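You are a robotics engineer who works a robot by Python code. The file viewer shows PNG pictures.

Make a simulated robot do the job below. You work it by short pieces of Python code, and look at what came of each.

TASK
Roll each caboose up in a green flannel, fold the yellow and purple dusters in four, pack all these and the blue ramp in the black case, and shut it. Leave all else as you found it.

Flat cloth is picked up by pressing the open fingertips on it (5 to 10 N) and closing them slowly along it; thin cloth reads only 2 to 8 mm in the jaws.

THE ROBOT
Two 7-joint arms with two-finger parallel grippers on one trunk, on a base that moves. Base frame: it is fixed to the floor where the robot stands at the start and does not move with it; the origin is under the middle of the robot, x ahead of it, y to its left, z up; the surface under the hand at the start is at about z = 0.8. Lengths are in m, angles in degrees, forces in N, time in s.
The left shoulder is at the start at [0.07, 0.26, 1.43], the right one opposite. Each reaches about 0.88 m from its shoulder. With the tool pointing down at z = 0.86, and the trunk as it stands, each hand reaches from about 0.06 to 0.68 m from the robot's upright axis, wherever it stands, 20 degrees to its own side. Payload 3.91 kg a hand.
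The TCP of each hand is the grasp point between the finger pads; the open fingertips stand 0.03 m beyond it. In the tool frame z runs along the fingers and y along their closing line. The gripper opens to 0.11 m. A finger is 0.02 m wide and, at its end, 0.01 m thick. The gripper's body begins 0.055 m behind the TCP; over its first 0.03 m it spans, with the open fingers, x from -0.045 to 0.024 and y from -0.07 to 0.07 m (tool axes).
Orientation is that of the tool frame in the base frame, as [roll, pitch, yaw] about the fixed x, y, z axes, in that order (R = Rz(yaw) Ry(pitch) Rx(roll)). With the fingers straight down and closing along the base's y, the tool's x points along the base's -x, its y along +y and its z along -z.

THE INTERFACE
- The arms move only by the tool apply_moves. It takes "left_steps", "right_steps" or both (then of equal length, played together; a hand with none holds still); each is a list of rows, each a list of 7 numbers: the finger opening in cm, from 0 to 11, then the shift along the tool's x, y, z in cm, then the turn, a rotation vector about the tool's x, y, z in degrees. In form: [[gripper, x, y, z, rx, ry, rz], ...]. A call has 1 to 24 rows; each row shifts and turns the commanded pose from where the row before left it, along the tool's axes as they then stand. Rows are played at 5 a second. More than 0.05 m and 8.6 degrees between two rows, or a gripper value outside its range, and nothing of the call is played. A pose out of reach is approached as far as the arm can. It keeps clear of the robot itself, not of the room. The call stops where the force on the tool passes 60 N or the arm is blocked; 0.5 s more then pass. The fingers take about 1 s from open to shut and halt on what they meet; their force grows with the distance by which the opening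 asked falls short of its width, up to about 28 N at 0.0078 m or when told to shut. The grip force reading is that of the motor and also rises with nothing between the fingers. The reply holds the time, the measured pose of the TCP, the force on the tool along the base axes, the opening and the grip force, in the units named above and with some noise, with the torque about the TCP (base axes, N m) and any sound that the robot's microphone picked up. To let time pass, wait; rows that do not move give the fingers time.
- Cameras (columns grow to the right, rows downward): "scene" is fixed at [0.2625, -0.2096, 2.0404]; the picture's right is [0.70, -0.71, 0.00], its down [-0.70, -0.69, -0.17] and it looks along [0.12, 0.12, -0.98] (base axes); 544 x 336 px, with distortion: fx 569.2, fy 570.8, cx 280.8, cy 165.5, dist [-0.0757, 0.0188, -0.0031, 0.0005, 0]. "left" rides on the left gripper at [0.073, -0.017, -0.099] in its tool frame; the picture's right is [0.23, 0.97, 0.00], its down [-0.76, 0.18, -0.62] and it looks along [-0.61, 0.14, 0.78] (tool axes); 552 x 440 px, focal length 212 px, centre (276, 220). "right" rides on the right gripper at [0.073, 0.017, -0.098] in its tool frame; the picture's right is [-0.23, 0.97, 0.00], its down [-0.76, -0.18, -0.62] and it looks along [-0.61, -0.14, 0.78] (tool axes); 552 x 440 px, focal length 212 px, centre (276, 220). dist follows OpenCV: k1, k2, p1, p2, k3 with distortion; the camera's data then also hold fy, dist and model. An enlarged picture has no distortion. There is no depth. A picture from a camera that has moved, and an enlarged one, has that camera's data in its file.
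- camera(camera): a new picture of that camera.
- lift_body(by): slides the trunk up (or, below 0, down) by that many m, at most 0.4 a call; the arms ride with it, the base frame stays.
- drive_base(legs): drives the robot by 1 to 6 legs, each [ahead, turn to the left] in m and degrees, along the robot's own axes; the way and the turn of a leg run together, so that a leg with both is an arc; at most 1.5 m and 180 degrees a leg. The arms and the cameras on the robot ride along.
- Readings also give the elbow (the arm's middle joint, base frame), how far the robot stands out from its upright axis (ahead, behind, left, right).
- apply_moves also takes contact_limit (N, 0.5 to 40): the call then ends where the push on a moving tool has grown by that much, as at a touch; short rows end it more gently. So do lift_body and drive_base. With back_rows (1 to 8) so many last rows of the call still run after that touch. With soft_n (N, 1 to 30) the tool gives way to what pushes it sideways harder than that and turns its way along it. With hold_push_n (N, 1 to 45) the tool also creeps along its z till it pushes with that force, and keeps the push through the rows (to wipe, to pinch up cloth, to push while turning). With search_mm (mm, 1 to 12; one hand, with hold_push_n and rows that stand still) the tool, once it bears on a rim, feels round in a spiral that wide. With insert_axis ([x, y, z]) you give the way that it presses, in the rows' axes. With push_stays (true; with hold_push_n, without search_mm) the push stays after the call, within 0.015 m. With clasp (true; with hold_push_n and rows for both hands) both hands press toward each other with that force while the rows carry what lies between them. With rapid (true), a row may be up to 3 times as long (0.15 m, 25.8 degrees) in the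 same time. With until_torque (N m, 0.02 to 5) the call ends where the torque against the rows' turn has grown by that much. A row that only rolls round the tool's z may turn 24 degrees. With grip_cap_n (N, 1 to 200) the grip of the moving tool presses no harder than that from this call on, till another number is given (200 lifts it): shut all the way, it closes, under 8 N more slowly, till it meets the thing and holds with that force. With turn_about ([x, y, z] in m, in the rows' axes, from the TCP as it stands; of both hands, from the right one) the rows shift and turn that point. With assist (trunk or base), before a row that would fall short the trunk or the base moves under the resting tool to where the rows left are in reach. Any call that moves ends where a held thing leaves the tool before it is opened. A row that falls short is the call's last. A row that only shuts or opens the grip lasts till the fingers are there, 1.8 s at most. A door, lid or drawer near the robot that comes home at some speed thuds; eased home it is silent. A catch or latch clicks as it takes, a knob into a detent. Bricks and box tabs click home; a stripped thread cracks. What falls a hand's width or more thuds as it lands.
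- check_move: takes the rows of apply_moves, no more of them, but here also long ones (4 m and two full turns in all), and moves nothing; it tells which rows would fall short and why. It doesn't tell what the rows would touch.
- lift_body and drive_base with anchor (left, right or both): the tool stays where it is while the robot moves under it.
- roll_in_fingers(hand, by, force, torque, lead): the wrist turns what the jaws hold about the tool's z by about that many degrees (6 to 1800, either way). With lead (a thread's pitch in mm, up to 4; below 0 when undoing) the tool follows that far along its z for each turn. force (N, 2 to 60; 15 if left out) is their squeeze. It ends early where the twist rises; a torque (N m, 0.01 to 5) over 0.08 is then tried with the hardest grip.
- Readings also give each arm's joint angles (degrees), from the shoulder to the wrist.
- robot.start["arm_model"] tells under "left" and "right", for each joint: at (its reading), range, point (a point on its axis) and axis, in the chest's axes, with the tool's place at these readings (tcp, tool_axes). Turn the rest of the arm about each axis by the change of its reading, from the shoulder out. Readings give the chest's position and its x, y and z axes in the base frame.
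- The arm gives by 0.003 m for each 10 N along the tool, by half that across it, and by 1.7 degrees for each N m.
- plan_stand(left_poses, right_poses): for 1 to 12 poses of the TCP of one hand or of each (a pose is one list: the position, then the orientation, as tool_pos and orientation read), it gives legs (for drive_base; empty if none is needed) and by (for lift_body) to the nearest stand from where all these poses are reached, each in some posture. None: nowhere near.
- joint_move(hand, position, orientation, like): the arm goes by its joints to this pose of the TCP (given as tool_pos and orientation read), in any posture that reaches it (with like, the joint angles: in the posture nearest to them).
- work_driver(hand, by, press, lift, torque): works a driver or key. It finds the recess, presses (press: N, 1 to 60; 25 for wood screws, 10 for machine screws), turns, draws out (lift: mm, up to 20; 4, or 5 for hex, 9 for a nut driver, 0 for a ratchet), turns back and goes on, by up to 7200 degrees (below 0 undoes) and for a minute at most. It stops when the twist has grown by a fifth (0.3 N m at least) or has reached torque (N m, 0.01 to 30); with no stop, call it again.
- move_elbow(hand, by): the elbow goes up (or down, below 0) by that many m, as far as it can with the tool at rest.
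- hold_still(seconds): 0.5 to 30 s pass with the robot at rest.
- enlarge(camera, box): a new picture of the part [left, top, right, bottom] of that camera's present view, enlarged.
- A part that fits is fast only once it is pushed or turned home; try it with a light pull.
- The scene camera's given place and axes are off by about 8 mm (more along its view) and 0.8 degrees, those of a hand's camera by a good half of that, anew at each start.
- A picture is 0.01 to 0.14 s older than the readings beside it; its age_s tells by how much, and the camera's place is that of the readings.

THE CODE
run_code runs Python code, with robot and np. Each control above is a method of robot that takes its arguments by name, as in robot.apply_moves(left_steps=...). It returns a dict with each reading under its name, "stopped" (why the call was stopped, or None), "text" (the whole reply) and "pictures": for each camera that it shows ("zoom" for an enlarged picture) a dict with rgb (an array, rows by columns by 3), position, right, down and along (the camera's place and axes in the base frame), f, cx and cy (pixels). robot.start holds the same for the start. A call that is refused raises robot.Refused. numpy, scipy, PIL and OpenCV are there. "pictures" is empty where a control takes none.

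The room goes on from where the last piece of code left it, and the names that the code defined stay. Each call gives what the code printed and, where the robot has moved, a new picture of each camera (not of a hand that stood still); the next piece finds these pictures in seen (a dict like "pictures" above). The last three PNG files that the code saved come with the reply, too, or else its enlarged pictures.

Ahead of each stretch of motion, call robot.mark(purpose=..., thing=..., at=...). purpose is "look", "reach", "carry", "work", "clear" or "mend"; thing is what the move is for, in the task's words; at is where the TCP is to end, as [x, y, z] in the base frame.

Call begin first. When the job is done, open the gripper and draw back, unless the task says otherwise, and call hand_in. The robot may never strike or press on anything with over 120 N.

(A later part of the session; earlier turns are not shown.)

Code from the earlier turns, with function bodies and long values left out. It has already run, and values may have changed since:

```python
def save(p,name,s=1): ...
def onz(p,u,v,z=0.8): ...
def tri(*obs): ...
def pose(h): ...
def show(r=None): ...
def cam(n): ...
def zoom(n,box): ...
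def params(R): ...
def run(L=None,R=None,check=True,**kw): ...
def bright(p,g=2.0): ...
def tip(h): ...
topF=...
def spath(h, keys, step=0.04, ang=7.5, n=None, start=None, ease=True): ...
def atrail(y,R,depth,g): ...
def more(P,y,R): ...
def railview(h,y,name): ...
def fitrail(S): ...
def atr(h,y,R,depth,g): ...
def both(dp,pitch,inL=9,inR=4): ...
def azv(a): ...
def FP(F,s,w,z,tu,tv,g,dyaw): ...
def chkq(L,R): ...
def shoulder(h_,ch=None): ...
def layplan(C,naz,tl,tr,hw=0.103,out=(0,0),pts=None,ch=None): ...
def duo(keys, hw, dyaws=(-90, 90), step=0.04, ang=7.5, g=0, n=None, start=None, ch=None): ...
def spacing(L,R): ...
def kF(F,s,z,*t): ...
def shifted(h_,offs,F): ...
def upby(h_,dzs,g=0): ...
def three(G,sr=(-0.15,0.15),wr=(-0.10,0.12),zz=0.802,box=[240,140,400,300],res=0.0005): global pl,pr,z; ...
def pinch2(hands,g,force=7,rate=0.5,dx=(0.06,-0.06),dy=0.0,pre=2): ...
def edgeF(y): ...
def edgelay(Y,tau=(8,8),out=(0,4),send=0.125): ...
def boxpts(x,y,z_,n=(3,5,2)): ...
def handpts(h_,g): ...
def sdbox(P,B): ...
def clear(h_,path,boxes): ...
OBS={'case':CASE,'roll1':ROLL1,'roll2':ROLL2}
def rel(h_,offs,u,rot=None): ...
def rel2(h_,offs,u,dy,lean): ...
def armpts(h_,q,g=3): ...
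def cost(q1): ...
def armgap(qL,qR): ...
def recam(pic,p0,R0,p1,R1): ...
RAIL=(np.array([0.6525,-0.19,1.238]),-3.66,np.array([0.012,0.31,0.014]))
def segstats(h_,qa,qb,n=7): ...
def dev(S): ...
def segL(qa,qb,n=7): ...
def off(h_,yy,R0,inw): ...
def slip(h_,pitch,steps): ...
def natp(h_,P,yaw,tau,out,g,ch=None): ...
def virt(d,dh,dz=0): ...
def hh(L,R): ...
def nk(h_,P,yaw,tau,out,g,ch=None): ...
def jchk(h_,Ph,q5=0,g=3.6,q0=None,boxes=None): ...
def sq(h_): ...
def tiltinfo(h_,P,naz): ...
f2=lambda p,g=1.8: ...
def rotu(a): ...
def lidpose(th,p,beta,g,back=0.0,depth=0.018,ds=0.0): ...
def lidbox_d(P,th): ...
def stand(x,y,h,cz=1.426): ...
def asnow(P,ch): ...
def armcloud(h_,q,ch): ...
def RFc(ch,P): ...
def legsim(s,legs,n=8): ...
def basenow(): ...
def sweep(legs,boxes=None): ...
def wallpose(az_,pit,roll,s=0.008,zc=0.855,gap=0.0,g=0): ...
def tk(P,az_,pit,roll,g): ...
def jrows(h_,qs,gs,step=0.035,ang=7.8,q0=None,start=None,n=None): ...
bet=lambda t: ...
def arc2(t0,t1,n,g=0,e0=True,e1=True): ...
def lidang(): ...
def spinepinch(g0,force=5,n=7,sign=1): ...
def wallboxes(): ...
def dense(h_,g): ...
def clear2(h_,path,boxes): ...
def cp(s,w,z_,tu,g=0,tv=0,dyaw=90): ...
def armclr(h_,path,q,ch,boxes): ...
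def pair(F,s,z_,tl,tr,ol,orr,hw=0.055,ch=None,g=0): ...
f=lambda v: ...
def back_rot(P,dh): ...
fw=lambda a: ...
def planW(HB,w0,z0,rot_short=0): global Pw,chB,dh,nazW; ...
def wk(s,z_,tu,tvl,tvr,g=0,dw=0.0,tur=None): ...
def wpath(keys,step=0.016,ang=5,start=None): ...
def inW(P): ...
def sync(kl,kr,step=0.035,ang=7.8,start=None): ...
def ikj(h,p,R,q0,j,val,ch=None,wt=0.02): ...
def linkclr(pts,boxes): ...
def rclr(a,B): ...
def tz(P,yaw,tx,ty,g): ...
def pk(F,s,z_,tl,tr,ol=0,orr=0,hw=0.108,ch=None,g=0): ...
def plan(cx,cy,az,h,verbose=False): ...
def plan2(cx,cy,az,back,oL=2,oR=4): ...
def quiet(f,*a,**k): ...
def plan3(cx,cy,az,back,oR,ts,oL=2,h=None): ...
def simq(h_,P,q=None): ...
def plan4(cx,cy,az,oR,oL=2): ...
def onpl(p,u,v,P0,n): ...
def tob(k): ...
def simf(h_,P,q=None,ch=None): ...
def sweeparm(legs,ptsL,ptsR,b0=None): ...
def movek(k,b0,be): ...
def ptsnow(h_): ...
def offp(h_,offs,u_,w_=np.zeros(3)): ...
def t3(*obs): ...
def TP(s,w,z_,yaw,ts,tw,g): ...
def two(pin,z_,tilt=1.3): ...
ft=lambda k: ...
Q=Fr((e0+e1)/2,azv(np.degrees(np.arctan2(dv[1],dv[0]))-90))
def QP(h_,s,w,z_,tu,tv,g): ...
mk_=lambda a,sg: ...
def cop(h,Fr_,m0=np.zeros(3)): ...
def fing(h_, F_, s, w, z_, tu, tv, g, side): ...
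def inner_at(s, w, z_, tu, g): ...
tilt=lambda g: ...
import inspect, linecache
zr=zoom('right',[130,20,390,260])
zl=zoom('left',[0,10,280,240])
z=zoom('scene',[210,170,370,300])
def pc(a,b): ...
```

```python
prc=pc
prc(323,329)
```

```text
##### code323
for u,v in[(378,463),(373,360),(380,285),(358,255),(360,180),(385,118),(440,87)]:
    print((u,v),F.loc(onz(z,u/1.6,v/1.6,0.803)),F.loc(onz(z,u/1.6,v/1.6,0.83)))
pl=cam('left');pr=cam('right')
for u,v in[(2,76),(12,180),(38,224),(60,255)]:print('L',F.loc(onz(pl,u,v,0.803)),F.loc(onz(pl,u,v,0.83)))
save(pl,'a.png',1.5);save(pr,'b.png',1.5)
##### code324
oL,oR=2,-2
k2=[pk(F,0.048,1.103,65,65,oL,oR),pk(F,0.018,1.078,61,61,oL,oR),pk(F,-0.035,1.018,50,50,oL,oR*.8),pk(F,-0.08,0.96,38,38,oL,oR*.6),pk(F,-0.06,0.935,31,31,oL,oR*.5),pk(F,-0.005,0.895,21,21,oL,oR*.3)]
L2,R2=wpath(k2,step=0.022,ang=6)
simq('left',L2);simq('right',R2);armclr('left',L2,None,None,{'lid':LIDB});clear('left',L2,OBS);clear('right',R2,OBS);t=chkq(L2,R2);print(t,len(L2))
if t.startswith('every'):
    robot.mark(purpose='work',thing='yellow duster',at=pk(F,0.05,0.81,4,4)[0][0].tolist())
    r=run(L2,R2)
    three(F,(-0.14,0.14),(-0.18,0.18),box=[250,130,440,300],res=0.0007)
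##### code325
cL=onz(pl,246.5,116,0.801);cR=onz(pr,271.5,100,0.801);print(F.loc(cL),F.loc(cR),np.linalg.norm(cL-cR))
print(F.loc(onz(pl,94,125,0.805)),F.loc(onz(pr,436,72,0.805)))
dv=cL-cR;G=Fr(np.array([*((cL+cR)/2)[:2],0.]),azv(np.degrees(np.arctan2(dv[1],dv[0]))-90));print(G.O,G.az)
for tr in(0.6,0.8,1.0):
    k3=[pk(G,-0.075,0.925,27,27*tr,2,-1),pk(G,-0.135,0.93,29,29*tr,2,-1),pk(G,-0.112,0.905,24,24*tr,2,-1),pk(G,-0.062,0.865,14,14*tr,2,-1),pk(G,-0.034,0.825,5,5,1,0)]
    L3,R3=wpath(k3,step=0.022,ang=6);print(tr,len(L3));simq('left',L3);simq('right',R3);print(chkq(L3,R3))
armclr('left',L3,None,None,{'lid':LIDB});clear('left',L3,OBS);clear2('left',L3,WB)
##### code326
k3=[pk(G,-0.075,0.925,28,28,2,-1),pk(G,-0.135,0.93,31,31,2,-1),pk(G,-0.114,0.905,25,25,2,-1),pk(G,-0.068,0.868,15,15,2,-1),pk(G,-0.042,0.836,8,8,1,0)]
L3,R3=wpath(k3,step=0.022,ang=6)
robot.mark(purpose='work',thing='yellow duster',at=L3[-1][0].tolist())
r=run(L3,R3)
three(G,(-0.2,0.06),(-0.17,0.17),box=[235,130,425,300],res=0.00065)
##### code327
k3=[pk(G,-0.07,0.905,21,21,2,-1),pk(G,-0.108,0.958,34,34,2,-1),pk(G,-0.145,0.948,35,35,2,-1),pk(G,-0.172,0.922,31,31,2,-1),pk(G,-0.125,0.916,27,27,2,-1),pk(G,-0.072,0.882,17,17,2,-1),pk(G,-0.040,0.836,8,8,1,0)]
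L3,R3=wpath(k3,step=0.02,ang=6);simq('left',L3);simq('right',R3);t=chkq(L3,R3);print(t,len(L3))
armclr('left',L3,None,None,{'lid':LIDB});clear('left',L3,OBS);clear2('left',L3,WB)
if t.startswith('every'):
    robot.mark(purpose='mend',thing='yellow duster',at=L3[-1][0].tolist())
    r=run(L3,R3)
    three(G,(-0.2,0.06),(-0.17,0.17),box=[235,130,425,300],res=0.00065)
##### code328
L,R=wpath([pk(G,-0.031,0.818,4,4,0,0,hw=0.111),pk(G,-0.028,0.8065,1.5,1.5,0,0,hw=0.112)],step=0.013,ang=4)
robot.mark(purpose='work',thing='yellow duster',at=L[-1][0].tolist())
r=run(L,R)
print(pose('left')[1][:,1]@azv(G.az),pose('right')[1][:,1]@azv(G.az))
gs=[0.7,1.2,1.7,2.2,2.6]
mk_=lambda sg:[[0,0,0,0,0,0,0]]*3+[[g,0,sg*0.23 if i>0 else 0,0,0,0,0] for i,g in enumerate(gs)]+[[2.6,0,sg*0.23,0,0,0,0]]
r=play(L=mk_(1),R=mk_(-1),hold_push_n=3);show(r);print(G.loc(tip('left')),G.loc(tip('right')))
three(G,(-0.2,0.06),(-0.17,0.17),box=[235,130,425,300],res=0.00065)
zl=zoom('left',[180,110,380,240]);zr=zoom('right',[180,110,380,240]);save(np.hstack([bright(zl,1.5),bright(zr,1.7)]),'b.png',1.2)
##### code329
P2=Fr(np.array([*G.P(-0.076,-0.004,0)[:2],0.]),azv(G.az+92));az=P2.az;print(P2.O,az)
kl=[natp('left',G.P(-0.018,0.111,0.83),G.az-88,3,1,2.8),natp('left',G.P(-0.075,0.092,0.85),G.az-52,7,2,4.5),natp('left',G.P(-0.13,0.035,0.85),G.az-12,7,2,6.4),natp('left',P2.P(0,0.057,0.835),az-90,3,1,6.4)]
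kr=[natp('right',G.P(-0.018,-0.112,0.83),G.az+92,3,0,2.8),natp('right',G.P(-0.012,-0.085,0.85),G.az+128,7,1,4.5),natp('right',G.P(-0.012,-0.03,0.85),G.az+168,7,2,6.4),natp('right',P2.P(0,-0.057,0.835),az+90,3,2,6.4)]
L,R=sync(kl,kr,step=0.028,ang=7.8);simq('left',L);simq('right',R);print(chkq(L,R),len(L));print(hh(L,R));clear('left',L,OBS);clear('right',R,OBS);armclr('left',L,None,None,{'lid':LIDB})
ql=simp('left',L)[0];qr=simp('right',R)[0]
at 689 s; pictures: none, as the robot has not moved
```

```python
prc(310,315);prc(357,358)
```

```text
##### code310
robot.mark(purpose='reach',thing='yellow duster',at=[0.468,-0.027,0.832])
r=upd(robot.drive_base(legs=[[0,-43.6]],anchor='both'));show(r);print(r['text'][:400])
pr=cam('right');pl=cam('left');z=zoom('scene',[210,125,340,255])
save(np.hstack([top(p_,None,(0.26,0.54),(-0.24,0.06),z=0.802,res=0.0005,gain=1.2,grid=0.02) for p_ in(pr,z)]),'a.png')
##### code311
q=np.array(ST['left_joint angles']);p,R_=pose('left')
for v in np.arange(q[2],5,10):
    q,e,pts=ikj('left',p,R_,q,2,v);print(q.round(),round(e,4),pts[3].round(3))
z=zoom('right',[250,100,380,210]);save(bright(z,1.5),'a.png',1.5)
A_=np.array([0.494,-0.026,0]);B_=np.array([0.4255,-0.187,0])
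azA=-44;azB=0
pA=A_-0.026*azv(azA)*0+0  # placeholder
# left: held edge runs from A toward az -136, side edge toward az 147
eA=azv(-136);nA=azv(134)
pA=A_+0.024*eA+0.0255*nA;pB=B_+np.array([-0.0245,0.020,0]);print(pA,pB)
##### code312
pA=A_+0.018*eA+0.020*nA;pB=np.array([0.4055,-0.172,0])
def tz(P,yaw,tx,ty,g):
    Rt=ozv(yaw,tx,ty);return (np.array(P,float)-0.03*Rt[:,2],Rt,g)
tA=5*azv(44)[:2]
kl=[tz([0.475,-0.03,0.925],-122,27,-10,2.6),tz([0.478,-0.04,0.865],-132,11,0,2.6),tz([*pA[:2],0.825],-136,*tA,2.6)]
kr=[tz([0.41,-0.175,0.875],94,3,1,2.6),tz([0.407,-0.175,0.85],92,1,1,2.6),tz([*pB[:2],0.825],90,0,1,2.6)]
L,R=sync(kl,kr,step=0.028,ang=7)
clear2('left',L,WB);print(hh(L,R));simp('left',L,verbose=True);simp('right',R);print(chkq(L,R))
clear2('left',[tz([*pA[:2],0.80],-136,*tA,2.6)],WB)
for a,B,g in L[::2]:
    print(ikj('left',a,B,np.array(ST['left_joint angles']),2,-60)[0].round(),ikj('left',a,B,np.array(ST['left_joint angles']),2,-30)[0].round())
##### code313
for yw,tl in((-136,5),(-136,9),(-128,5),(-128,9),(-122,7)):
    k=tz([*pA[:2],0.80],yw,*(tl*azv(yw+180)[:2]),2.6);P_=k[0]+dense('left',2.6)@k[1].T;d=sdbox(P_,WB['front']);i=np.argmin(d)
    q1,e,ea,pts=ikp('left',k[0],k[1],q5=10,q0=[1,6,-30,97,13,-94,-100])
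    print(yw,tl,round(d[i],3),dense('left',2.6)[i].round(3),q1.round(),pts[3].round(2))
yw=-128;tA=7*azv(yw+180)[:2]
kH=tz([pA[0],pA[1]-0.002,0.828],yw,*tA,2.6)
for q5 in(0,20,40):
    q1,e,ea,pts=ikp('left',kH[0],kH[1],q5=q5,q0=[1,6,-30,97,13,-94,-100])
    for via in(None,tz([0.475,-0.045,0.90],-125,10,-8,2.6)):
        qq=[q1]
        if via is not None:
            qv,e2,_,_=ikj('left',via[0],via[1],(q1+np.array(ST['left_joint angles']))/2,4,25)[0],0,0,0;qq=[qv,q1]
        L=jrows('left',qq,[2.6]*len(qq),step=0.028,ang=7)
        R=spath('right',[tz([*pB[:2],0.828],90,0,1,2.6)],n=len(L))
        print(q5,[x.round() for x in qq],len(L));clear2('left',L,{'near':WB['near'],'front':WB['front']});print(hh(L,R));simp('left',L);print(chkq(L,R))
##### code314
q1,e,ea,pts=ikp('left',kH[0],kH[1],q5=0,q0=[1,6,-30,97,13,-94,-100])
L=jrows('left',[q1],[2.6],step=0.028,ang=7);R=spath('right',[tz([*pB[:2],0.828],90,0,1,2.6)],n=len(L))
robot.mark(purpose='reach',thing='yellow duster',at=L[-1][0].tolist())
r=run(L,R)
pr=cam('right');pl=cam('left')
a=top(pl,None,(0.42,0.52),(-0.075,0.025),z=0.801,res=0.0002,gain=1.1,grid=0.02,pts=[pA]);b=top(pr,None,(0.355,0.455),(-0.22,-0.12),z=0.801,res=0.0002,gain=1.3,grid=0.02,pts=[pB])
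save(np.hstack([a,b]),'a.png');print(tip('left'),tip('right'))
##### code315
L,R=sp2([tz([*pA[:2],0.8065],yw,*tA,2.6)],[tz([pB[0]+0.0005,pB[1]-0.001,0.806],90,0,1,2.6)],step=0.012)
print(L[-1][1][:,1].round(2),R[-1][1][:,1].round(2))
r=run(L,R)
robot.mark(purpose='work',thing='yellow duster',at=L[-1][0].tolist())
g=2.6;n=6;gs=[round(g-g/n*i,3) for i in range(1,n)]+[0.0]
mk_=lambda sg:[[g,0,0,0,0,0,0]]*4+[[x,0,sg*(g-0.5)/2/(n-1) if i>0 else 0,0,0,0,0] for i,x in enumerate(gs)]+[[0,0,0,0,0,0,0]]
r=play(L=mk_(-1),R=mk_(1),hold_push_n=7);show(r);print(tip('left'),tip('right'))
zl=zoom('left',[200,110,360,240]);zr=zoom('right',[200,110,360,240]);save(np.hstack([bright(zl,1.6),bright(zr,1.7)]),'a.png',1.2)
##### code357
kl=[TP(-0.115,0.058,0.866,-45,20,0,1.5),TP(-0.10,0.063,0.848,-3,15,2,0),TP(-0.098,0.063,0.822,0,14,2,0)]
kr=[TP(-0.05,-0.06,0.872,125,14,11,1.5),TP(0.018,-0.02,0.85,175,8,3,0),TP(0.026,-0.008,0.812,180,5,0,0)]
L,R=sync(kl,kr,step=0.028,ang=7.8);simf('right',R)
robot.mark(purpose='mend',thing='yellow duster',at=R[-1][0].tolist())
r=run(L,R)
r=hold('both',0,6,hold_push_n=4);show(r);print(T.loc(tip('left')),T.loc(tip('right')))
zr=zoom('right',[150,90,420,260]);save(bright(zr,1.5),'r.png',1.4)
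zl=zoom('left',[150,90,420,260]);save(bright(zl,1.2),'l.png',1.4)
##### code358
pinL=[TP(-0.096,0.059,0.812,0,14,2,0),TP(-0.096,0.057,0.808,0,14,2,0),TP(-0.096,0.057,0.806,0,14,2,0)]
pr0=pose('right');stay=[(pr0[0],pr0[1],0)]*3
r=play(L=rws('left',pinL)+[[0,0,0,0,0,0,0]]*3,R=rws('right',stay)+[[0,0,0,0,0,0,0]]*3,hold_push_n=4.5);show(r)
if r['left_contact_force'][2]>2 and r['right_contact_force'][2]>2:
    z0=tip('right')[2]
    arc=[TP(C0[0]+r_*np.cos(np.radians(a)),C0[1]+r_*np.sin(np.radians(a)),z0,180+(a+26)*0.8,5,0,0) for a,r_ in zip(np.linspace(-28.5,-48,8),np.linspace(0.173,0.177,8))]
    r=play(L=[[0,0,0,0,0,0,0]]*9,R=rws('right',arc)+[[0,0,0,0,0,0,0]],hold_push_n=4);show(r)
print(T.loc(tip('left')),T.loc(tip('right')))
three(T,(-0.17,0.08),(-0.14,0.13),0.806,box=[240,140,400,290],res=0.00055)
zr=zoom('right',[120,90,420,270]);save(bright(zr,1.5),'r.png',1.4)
at 689 s; pictures: none, as the robot has not moved
```

```python
PR=spath('right',[QP('right',-0.149,-0.024,0.843,9,-3,5.4),QP('right',-0.150,-0.022,0.8135,8,-3,5.2)],step=0.014);simf('right',PR)
PR2=[QP('right',-0.150,-0.022,0.8135,8,-3,g) for g in(4.3,3.4,2.5,1.6,0.7,0,0)]
robot.mark(purpose='mend',thing='yellow duster',at=PR[-1][0].tolist())
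r=run(R=PR)
z4=zoom('right',[190,120,370,250]);save(bright(z4,1.5),'a.png',1.6)
z5=zoom('left',[20,90,160,210]);save(bright(z5,1.1),'c.png',1.3)
```

```text
right 5 err 0.0 j2 margin 5.2 near sing 5.2 j4 107.0 j5 -54.0 -46.0 j6 -92.0 -82.0 wall 0.113 {'lid': 0.436, 'rail': 0.35} end [ -3.  10. -28. 100. -46. -82. -56.] [-0.01 -0.36  1.05]
right 5 rows; err 0.0 elbow [-0.02 -0.36  1.05] [-0.01 -0.29  1.05] j5pt y -0.29 j5 -54.0 -46.0 j6 -92.0 end q [ -3.  10. -28. 100. -46. -82. -56.]
check: every row is in reach
  !! stops so far: 1
left [0.3765, -0.0404, 0.8912] [177.9, 21.7, 120.8] F [0.0, 0.7, -0.4] w 0.0293 gf 0.1 el [0.059, 0.157, 1.055] q [-7.3, -6.7, -14.4, 103.1, -14.7, -78.4, -21.7]
right [0.2777, -0.2094, 0.8435] [-171.8, -3.1, -58.5] F [-0.1, 0.0, 0.3] w 0.0523 gf 0.0 el [-0.003, -0.36, 1.055] q [-2.5, 9.9, -28.4, 100.0, -47.5, -81.6, -54.4]
t 690.6 base [-0.0266, -0.0397, -9.9] chest [-0.0284, -0.0397, 1.4308] out [0.44, 0.28, 0.32, 0.38]
at 691 s; pictures: scene, right, a.png, c.png
```

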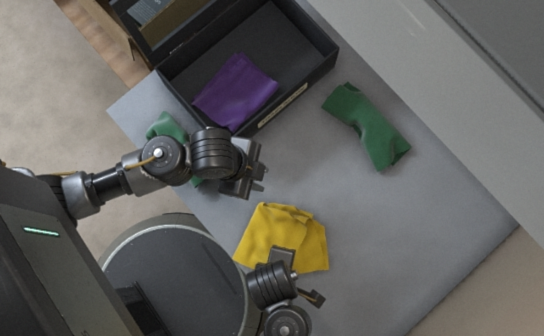

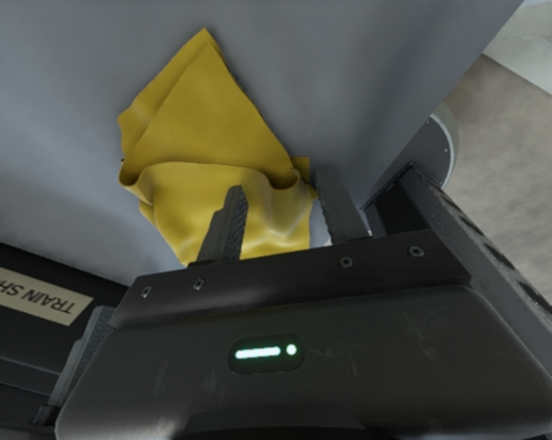

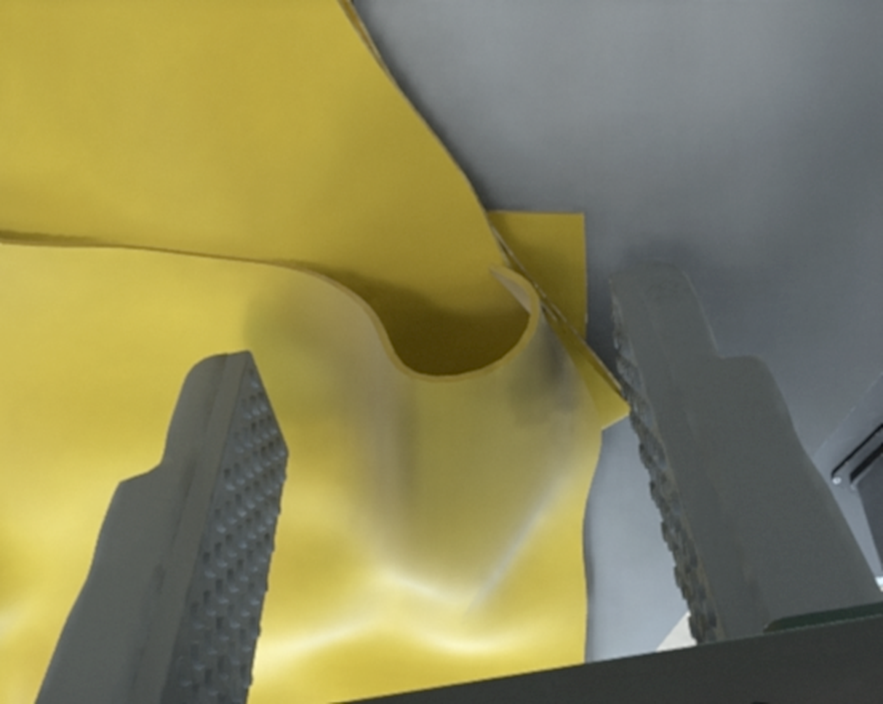

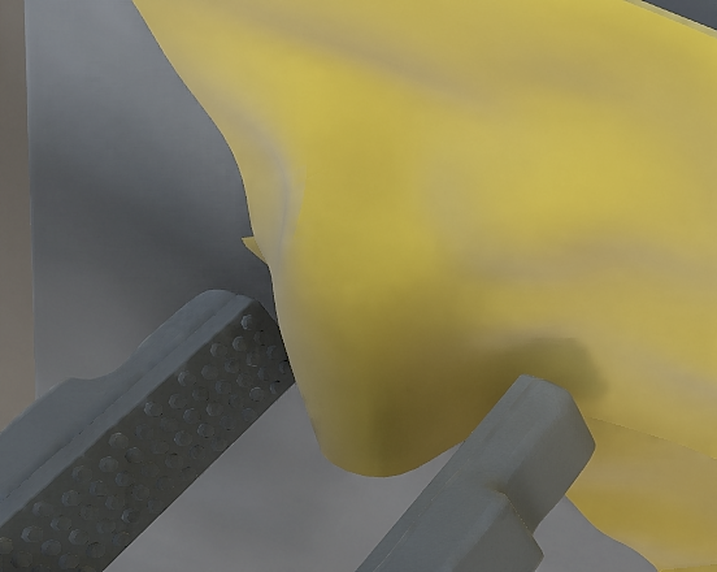

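```python
r=run(R=PR2,check=False)
z4=zoom('right',[190,120,370,250]);save(bright(z4,1.5),'a.png',1.6)
z5=zoom('left',[20,90,160,210]);save(bright(z5,1.1),'c.png',1.3)
```

```text
!! stops so far: 1
left [0.3765, -0.0404, 0.8912] [177.9, 21.7, 120.8] F [0.1, 0.7, -0.3] w 0.0293 gf 0.2 el [0.059, 0.157, 1.055] q [-7.3, -6.7, -14.4, 103.1, -14.7, -78.4, -21.7]
right [0.2772, -0.2097, 0.843] [-171.8, -3.0, -58.5] F [0.2, 0.3, 0.9] w 0.0026 gf 28.1 el [-0.003, -0.36, 1.055] q [-2.6, 10.0, -28.3, 99.9, -47.5, -81.4, -54.4]
t 693.0 base [-0.0266, -0.0397, -9.9] chest [-0.0284, -0.0397, 1.4308] out [0.44, 0.28, 0.32, 0.38]
at 693 s; pictures: scene, right, a.png, c.png
```

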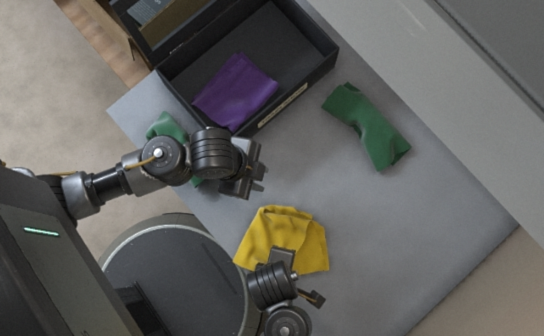

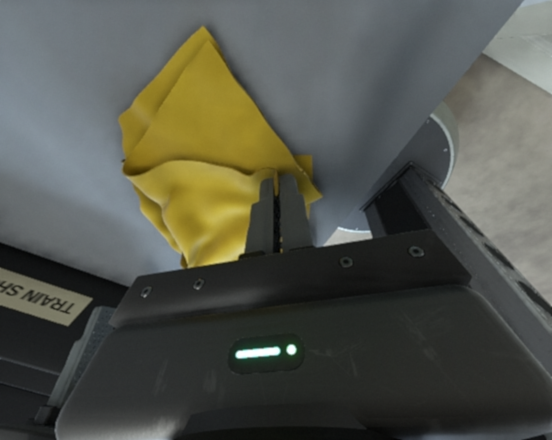

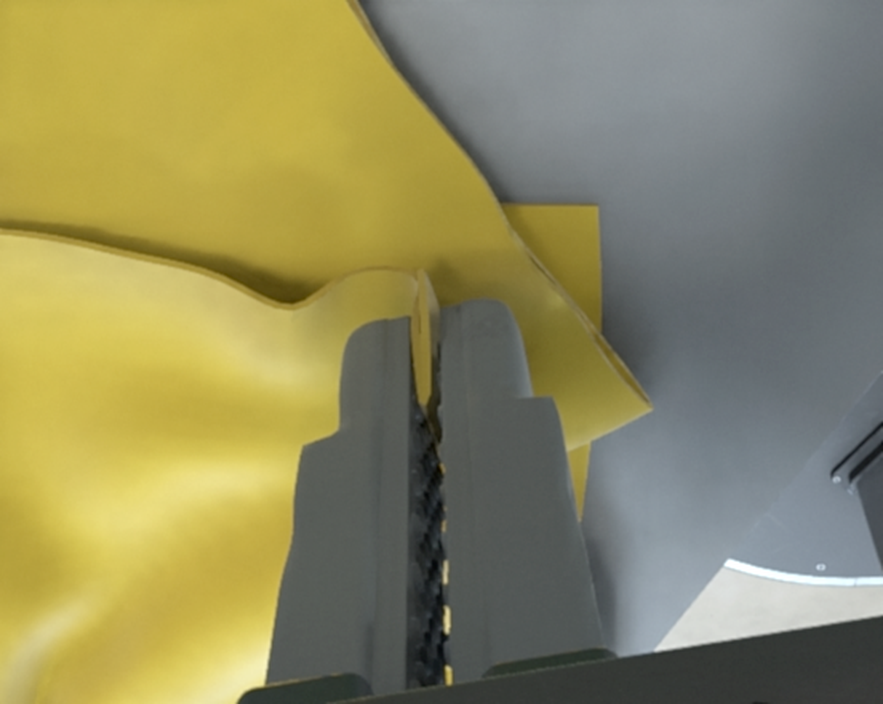

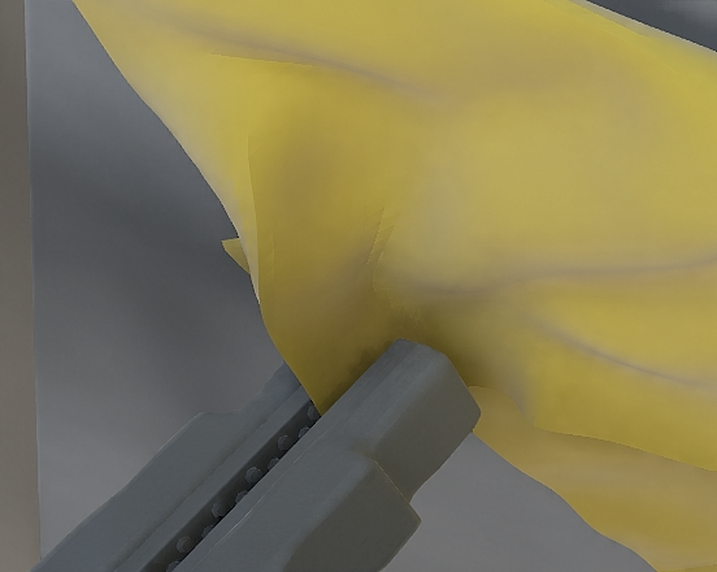

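```python
print(RAIL,OBS.keys())
t0=tip('right')
def hangp(x,y,z_,tau,out,yaw):
    return [natp('right',t0+[0.004,0,0.035],119,11,-1,0),natp('right',[t0[0]+0.35*(x-t0[0]),t0[1]+0.25*(y-t0[1]),0.81+0.38*(z_-0.81)],108,tau*0.45,out*0.5,0),natp('right',[t0[0]+0.72*(x-t0[0]),t0[1]+0.65*(y-t0[1]),0.81+0.75*(z_-0.81)],(108+yaw)/2,tau*0.8,out*0.8,0),natp('right',[x,y,z_],yaw,tau,out,0)]
for a in[(0.46,-0.24,1.12,68,0,90),(0.48,-0.24,1.15,76,0,90),(0.50,-0.24,1.17,82,0,90),(0.46,-0.24,1.15,80,0,90),(0.47,-0.26,1.15,78,4,90)]:
    PR=spath('right',hangp(*a),step=0.035,ang=7.5);print(a);simf('right',PR);print(chkq(None,PR),hh([(*pose('left'),3)]*len(PR),PR).min())
```

```text
(array([ 0.6525, -0.19  ,  1.238 ]), -3.66, array([0.012, 0.31 , 0.014])) dict_keys(['case', 'roll1', 'roll2'])
(0.46, -0.24, 1.12, 68, 0, 90)
right 12 err 0.0 j2 margin 7.3 near sing 7.3 j4 130.0 j5 -54.0 22.0 j6 -86.0 -57.0 wall 0.032 {'lid': 0.443, 'rail': 0.317} end [  2.  16. -37. 130.  22. -57. -85.] [ 0.02 -0.4   1.06]
every row is in reach 0.051
(0.48, -0.24, 1.15, 76, 0, 90)
right 13 err 0.0 j2 margin 7.4 near sing 7.4 j4 130.0 j5 -54.0 22.0 j6 -86.0 -49.0 wall 0.03 {'lid': 0.443, 'rail': 0.307} end [  4.  16. -37. 129.  22. -49. -85.] [ 0.03 -0.4   1.06]
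every row is in reach 0.051
(0.5, -0.24, 1.17, 82, 0, 90)
right 14 err 0.0 j2 margin 7.5 near sing 7.5 j4 128.0 j5 -54.0 22.0 j6 -86.0 -43.0 wall 0.032 {'lid': 0.443, 'rail': 0.291} end [  6.  16. -37. 126.  22. -43. -85.] [ 0.04 -0.4   1.07]
every row is in reach 0.051
(0.46, -0.24, 1.15, 80, 0, 90)
right 13 err 0.0 j2 margin 7.7 near sing 7.7 j4 131.0 j5 -54.0 22.0 j6 -86.0 -42.0 wall 0.037 {'lid': 0.443, 'rail': 0.33} end [ -1.  17. -36. 130.  22. -42. -87.] [-0.   -0.4   1.06]
every row is in reach 0.051
(0.47, -0.26, 1.15, 78, 4, 90)
right 13 err 0.0 j2 margin 8.2 near sing 8.2 j4 130.0 j5 -53.0 53.0 j6 -86.0 -46.0 wall -0.015 {'lid': 0.443, 'rail': 0.321} end [ 12.  24. -57. 130.  52. -46. -94.] [ 0.06 -0.45  1.09]
every row is in reach 0.051
at 693 s; pictures: scene
```

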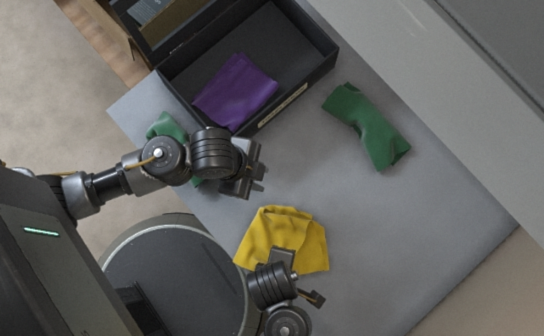

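```python
def hangp(x,y,z_,tau,out,yaw,o1=0):
    return [natp('right',t0+[0.004,0,0.035],119,11,o1,0),natp('right',[t0[0]+0.35*(x-t0[0]),t0[1]+0.25*(y-t0[1]),0.81+0.38*(z_-0.81)],108,tau*0.45,out*0.5+o1*.5,0),natp('right',[t0[0]+0.72*(x-t0[0]),t0[1]+0.65*(y-t0[1]),0.81+0.75*(z_-0.81)],(108+yaw)/2,tau*0.8,out*0.8,0),natp('right',[x,y,z_],yaw,tau,out,0)]
p_,R_=pose('right');v=(t0-shoulder('right'))[:2];v/=np.linalg.norm(v);o=-np.array([-v[1],v[0]]);tt=np.array(params(R_)[1:]);print('now tau,out',tt@v,tt@o,shoulder('right'))
for o1 in(0,3,6):
  for out in(-12,-6,0,6):
    a=(0.48,-0.24,1.15,76,out,90,o1);PR=spath('right',hangp(*a),step=0.035,ang=7.5);print(a,end=' ');simf('right',PR)
```

```text
now tau,out 8.652231470789848 1.1477577662393907 [-0.0047 -0.3079  1.4308]
(0.48, -0.24, 1.15, 76, -12, 90, 0) right 13 err 0.0 j2 margin -0.0 near sing 5.5 j4 129.0 j5 -63.0 -45.0 j6 -86.0 -45.0 wall 0.133 {'lid': 0.441, 'rail': 0.298} end [ -2.  -7.   6. 128. -45. -45. -67.] [ 0.02 -0.27  1.05]
(0.48, -0.24, 1.15, 76, -6, 90, 0) right 13 err 0.0 j2 margin 7.9 near sing 8.8 j4 130.0 j5 -53.0 -19.0 j6 -86.0 -48.0 wall 0.124 {'lid': 0.441, 'rail': 0.303} end [ -3.   1. -10. 129. -19. -48. -75.] [ 0.   -0.31  1.05]
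(0.48, -0.24, 1.15, 76, 0, 90, 0) right 13 err 0.0 j2 margin 9.5 near sing 9.5 j4 130.0 j5 -52.0 24.0 j6 -86.0 -49.0 wall 0.025 {'lid': 0.441, 'rail': 0.307} end [  4.  17. -38. 129.  24. -49. -85.] [ 0.03 -0.41  1.07]
(0.48, -0.24, 1.15, 76, 6, 90, 0) right 13 err 0.0 j2 margin 10.2 near sing 10.2 j4 129.0 j5 -52.0 73.0 j6 -86.0 -50.0 wall -0.045 {'lid': 0.441, 'rail': 0.31} end [ 27.  26. -77. 128.  72. -50. -95.] [ 0.13 -0.47  1.12]
(0.48, -0.24, 1.15, 76, -12, 90, 3) right 13 err 0.0 j2 margin 7.0 near sing 13.6 j4 129.0 j5 -51.0 -35.0 j6 -86.0 -44.0 wall 0.12 {'lid': 0.436, 'rail': 0.298} end [ -2.  -0.  -2. 128. -35. -44. -66.] [ 0.01 -0.31  1.05]
(0.48, -0.24, 1.15, 76, -6, 90, 3) right 13 err 0.0 j2 margin 14.7 near sing 14.7 j4 130.0 j5 -48.0 -2.0 j6 -86.0 -48.0 wall 0.053 {'lid': 0.436, 'rail': 0.303} end [  1.  13. -24. 129.  -2. -48. -73.] [ 0.01 -0.39  1.06]
(0.48, -0.24, 1.15, 76, 0, 90, 3) right 13 err 0.0 j2 margin 15.3 near sing 15.3 j4 130.0 j5 -48.0 42.0 j6 -86.0 -50.0 wall -0.024 {'lid': 0.436, 'rail': 0.307} end [ 15.  26. -57. 129.  42. -50. -83.] [ 0.08 -0.47  1.1 ]
(0.48, -0.24, 1.15, 76, 6, 90, 3) right 13 err 0.0001 j2 margin 15.4 near sing 15.4 j4 130.0 j5 -48.0 14.0 j6 -101.0 -77.0 wall -0.058 {'lid': 0.436, 'rail': 0.227} end [  97.    7. -146.  129.  -27. -101.   80.] [ 0.36 -0.4   1.45]
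(0.48, -0.24, 1.15, 76, -12, 90, 6) right 13 err 0.0 j2 margin 17.4 near sing 17.4 j4 129.0 j5 -46.0 -19.0 j6 -87.0 -44.0 wall 0.067 {'lid': 0.431, 'rail': 0.298} end [  0.  12. -15. 128. -19. -44. -64.] [ 0.01 -0.38  1.06]
(0.48, -0.24, 1.15, 76, -6, 90, 6) right 13 err 0.0 j2 margin 17.4 near sing 17.4 j4 130.0 j5 -46.0 15.0 j6 -87.0 -48.0 wall -0.001 {'lid': 0.431, 'rail': 0.303} end [  7.  24. -39. 129.  15. -48. -71.] [ 0.04 -0.45  1.08]
(0.48, -0.24, 1.15, 76, 0, 90, 6) right 13 err 0.0 j2 margin 17.4 near sing 17.4 j4 129.0 j5 -46.0 61.0 j6 -87.0 -50.0 wall -0.054 {'lid': 0.431, 'rail': 0.307} end [ 29.  31. -78. 129.  60. -50. -81.] [ 0.13 -0.51  1.14]
(0.48, -0.24, 1.15, 76, 6, 90, 6) right 13 err 0.0 j2 margin 17.4 near sing 17.4 j4 130.0 j5 -46.0 -2.0 j6 -101.0 -79.0 wall -0.05 {'lid': 0.431, 'rail': 0.227} end [  97.    7. -146.  129.  -27. -101.   80.] [ 0.36 -0.4   1.45]
at 693 s; pictures: none, as the robot has not moved
```

```python
HK=hangp(0.48,-0.24,1.15,76,-7,90,0.4);PRall=spath('right',HK,step=0.03,ang=7);simf('right',PRall);print(chkq(None,PRall),[round(float((k[0]+0.03*k[1][:,2])[2]),3) for k in PRall])
robot.mark(purpose='mend',thing='yellow duster',at=PRall[-1][0].tolist())
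nn=8
r=run(R=PRall[:nn])
pl=cam('left');pr=cam('right');z=zoom('scene',[210,150,400,310])
save(np.hstack([bright(pl,1.3),bright(pr,1.6)]),'a.png',1.5);save(z,'b.png',1.4)
```

```text
right 15 err 0.0 j2 margin 7.0 near sing 9.7 j4 129.0 j5 -52.0 -23.0 j6 -86.0 -47.0 wall 0.127 {'lid': 0.44, 'rail': 0.302} end [ -3.  -0.  -7. 129. -23. -47. -74.] [ 0.01 -0.31  1.05]
every row is in reach [0.829, 0.854, 0.877, 0.898, 0.919, 0.941, 0.966, 0.991, 1.017, 1.042, 1.067, 1.092, 1.116, 1.139, 1.15]
right 8 rows; err 0.0 elbow [-0.05 -0.34  1.05] [-0.01 -0.31  1.05] j5pt y -0.32 j5 -52.0 -33.0 j6 -86.0 end q [-10.   6. -13. 126. -33. -65. -65.]
check: every row is in reach
  !! stops so far: 1
left [0.3765, -0.0405, 0.8913] [177.9, 21.7, 120.8] F [0.5, 0.2, 0.7] w 0.0293 gf 0.0 el [0.059, 0.156, 1.055] q [-7.3, -6.7, -14.4, 103.2, -14.7, -78.5, -21.7]
right [0.3618, -0.2277, 1.0118] [-134.4, 1.2, -73.6] F [0.0, -0.2, 0.1] w 0.0026 gf 27.3 el [-0.042, -0.372, 1.058] q [-8.4, 12.1, -19.9, 125.8, -24.6, -65.4, -63.8]
t 695.3 base [-0.0267, -0.0397, -9.9] chest [-0.0284, -0.0398, 1.4303] out [0.45, 0.28, 0.32, 0.4]
at 695 s; pictures: scene, right, a.png, b.png
```

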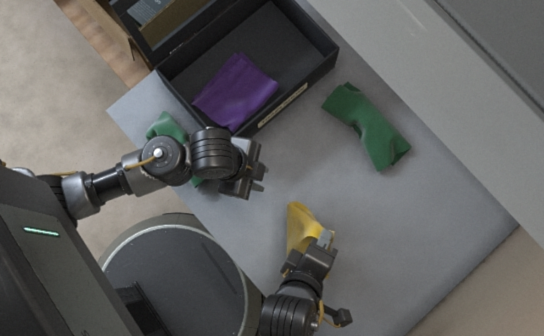

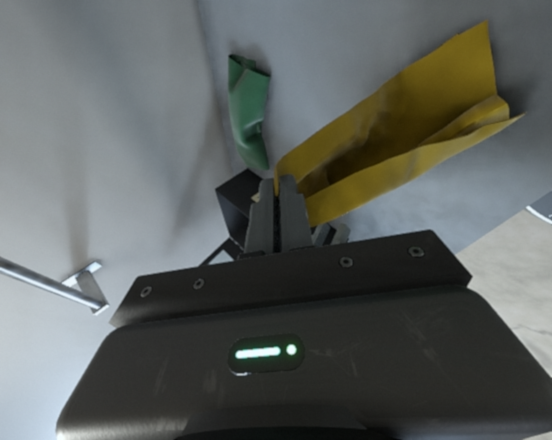

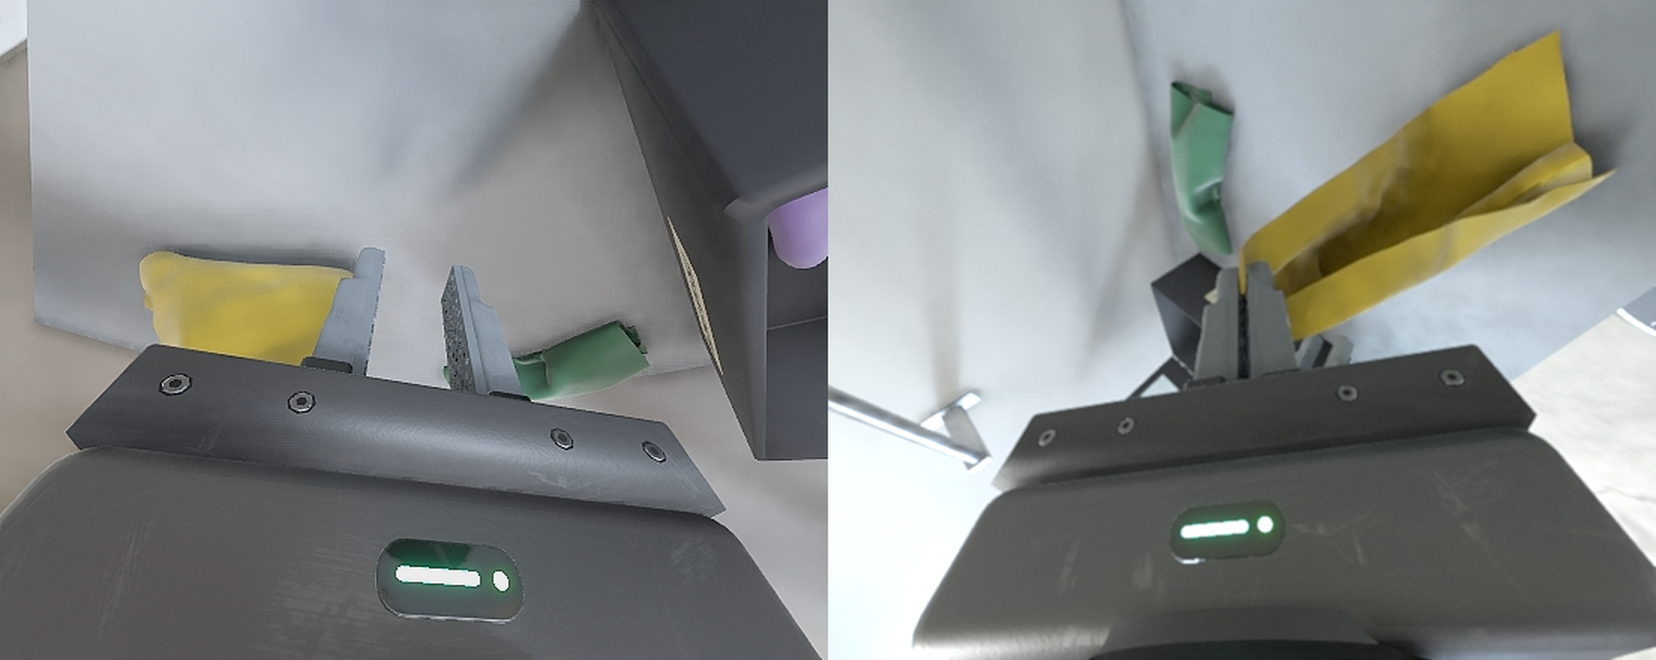

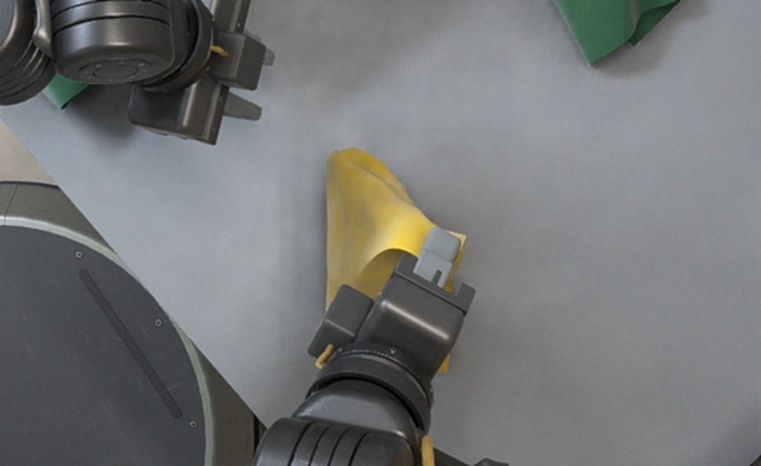

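```python
t1=tip('right');R_=pose('right')[1];v=(t1-shoulder('right'))[:2];v/=np.linalg.norm(v);o=-np.array([-v[1],v[0]]);tt=np.array(params(R_)[1:]);print('now tau,out',tt@v,tt@o,t1)
for out in(-8,-11,-14,-17):
    ks_=[natp('right',[0.435,-0.228,1.07],97,61,out*0.8,0),natp('right',[0.48,-0.235,1.15],90,76,out,0)]
    PR=spath('right',ks_,step=0.03,ang=7);print(out,end=' ');simf('right',PR)
zr=zoom('right',[260,0,552,240]);save(bright(zr,1.7),'a.png',1.8)
```

```text
now tau,out 45.443464295954826 -3.920949270704849 [ 0.3822 -0.2212  0.9908]
-8 right 8 err 0.0 j2 margin 13.8 near sing None j4 129.0 j5 -24.0 -16.0 j6 -64.0 -47.0 wall 0.097 {'lid': 0.495, 'rail': 0.301} end [ -1.   7. -14. 128. -16. -47. -71.] [ 0.01 -0.35  1.05]
-11 right 8 err 0.0 j2 margin 16.2 near sing None j4 128.0 j5 -26.0 -21.0 j6 -64.0 -45.0 wall 0.086 {'lid': 0.496, 'rail': 0.299} end [ -0.   9. -14. 128. -21. -45. -65.] [ 0.01 -0.37  1.06]
-14 right 8 err 0.0 j2 margin 18.5 near sing None j4 128.0 j5 -30.0 -24.0 j6 -63.0 -43.0 wall 0.071 {'lid': 0.497, 'rail': 0.296} end [  0.  11. -13. 127. -24. -43. -61.] [ 0.02 -0.38  1.06]
-17 right 8 err 0.0 j2 margin 20.5 near sing None j4 127.0 j5 -33.0 -27.0 j6 -63.0 -40.0 wall 0.058 {'lid': 0.498, 'rail': 0.294} end [  1.  13. -13. 127. -27. -40. -58.] [ 0.02 -0.39  1.06]
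at 695 s; pictures: a.png
```

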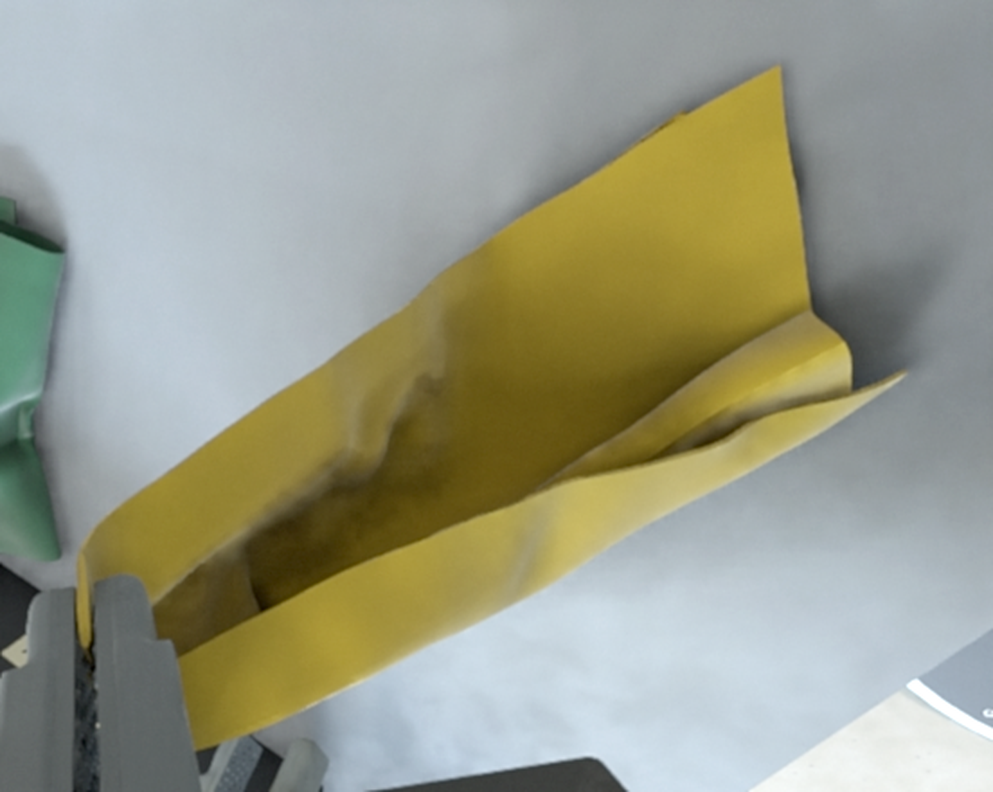

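```python
best=None
for out in(-4,-5,-6,-7):
    ks_=[natp('right',[0.44,-0.222,1.075],97,62,out*0.9,0),natp('right',[0.495,-0.222,1.17],90,80,out,0)]
    PR=spath('right',ks_,step=0.03,ang=7);print(out,end=' ');simf('right',PR)
out=-6.5;ks_=[natp('right',[0.44,-0.222,1.075],97,62,out*0.9,0),natp('right',[0.495,-0.222,1.17],90,80,out,0)]
PR=spath('right',ks_,step=0.03,ang=7)
r=run(R=PR[:5])
if r['right_elbow'][1]>-0.385:r=run(R=PR[5:])
pl=cam('left');pr=cam('right');z=zoom('scene',[230,130,420,290])
save(np.hstack([bright(pl,1.3),bright(pr,1.6)]),'a.png',1.5);save(z,'b.png',1.4)
```

```text
-4 right 8 err 0.0 j2 margin 8.4 near sing None j4 128.0 j5 -22.0 -10.0 j6 -64.0 -46.0 wall 0.102 {'lid': 0.487, 'rail': 0.291} end [ -1.   1. -16. 127. -10. -46. -81.] [ 0.02 -0.31  1.05]
-5 right 8 err 0.0 j2 margin 9.2 near sing None j4 128.0 j5 -23.0 -11.0 j6 -64.0 -45.0 wall 0.1 {'lid': 0.489, 'rail': 0.291} end [ -0.   2. -16. 127. -11. -45. -79.] [ 0.02 -0.32  1.05]
-6 right 8 err 0.0 j2 margin 10.0 near sing None j4 128.0 j5 -24.0 -13.0 j6 -64.0 -45.0 wall 0.099 {'lid': 0.492, 'rail': 0.29} end [ -0.   3. -15. 127. -13. -45. -77.] [ 0.02 -0.32  1.05]
-7 right 8 err 0.0 j2 margin 10.8 near sing None j4 128.0 j5 -24.0 -14.0 j6 -64.0 -44.0 wall 0.097 {'lid': 0.494, 'rail': 0.289} end [  0.   4. -15. 127. -14. -44. -75.] [ 0.02 -0.33  1.05]
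right 5 rows; err 0.0 elbow [-0.04 -0.37  1.05] [-0.01 -0.34  1.06] j5pt y -0.32 j5 -24.0 -17.0 j6 -64.0 end q [ -4.   7. -16. 128. -17. -52. -71.]
check: every row is in reach
  !! stops so far: 1
left [0.3763, -0.0403, 0.8912] [177.9, 21.7, 120.8] F [0.5, 0.2, 0.2] w 0.0293 gf 0.0 el [0.059, 0.156, 1.055] q [-7.3, -6.7, -14.4, 103.1, -14.7, -78.5, -21.7]
right [0.4325, -0.2294, 1.1162] [-112.1, 3.6, -75.9] F [-0.1, -0.1, 0.1] w 0.0026 gf 28.4 el [-0.006, -0.345, 1.053] q [-3.7, 7.0, -16.5, 127.9, -16.6, -52.6, -70.8]
t 697.0 base [-0.0267, -0.0397, -9.9] chest [-0.0287, -0.0396, 1.4304] out [0.52, 0.28, 0.32, 0.36]
right 3 rows; err 0.0 elbow [ 0.   -0.34  1.05] [ 0.02 -0.33  1.05] j5pt y -0.31 j5 -15.0 -13.0 j6 -49.0 end q [  0.   4. -15. 127. -13. -45. -76.]
check: every row is in reach
  !! stops so far: 1
left [0.3766, -0.0405, 0.8912] [177.9, 21.7, 120.8] F [0.4, 0.5, 0.4] w 0.0293 gf 0.1 el [0.059, 0.156, 1.055] q [-7.3, -6.7, -14.4, 103.1, -14.7, -78.5, -21.7]
right [0.4663, -0.2287, 1.1747] [-99.7, 2.3, -75.8] F [0.0, 0.4, -0.1] w 0.0026 gf 28.4 el [0.022, -0.33, 1.052] q [0.1, 3.8, -15.8, 127.0, -13.1, -44.5, -76.3]
t 698.5 base [-0.0267, -0.0397, -9.9] chest [-0.0282, -0.04, 1.4304] out [0.55, 0.28, 0.32, 0.34]
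at 700 s; pictures: scene, right, a.png, b.png
```

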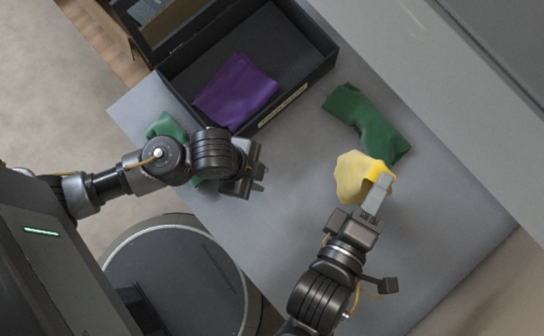

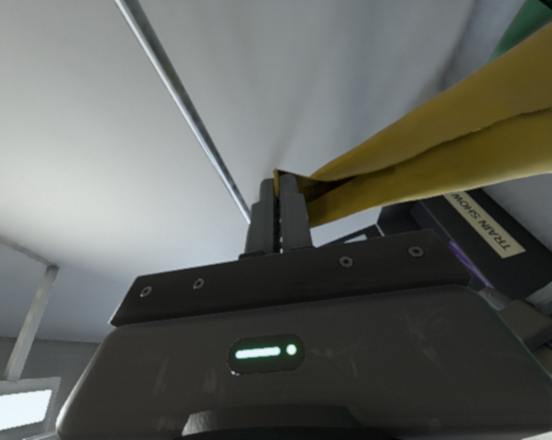

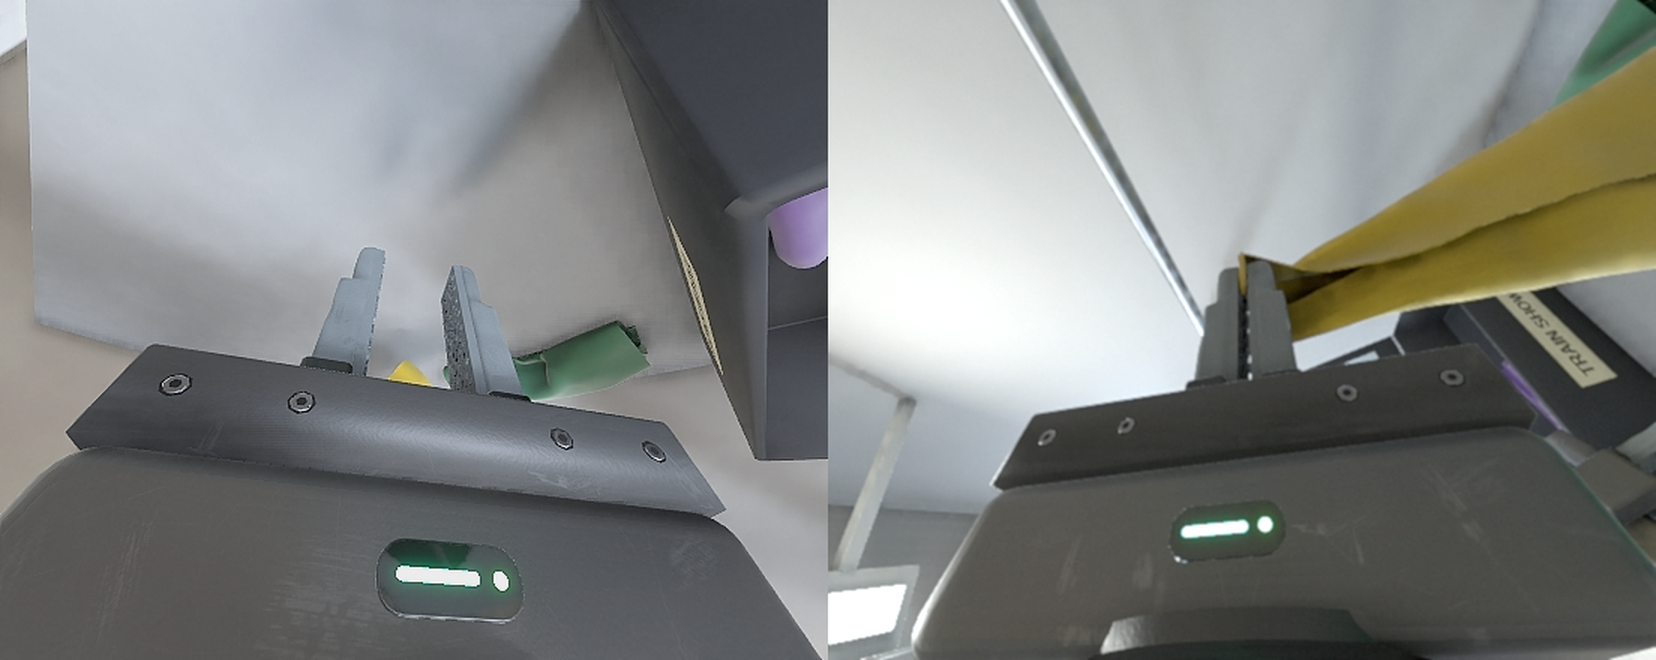

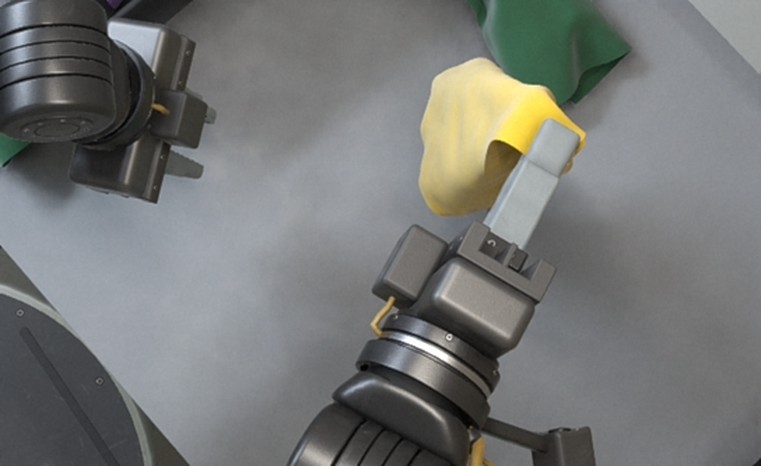

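```python
zr=zoom('right',[260,0,552,240]);save(bright(zr,2.0),'a.png',1.8)
z=zoom('scene',[315,130,415,230]);save(bright(z,1.3),'b.png',2)
print(z['rgb'].shape)
for zz in(0.85,0.95,1.05):print(zz,[onz(z,u/2,v/2,zz).round(3) for u,v in[(140,200),(300,130),(160,490)]])
```

```text
(333, 544, 3)
0.85 [array([ 0.476, -0.083,  0.85 ]), array([ 0.528, -0.103,  0.85 ]), array([ 0.414, -0.152,  0.85 ])]
0.95 [array([ 0.459, -0.093,  0.95 ]), array([ 0.507, -0.112,  0.95 ]), array([ 0.402, -0.157,  0.95 ])]
1.05 [array([ 0.442, -0.104,  1.05 ]), array([ 0.485, -0.121,  1.05 ]), array([ 0.391, -0.161,  1.05 ])]
at 702 s; pictures: a.png, b.png
```

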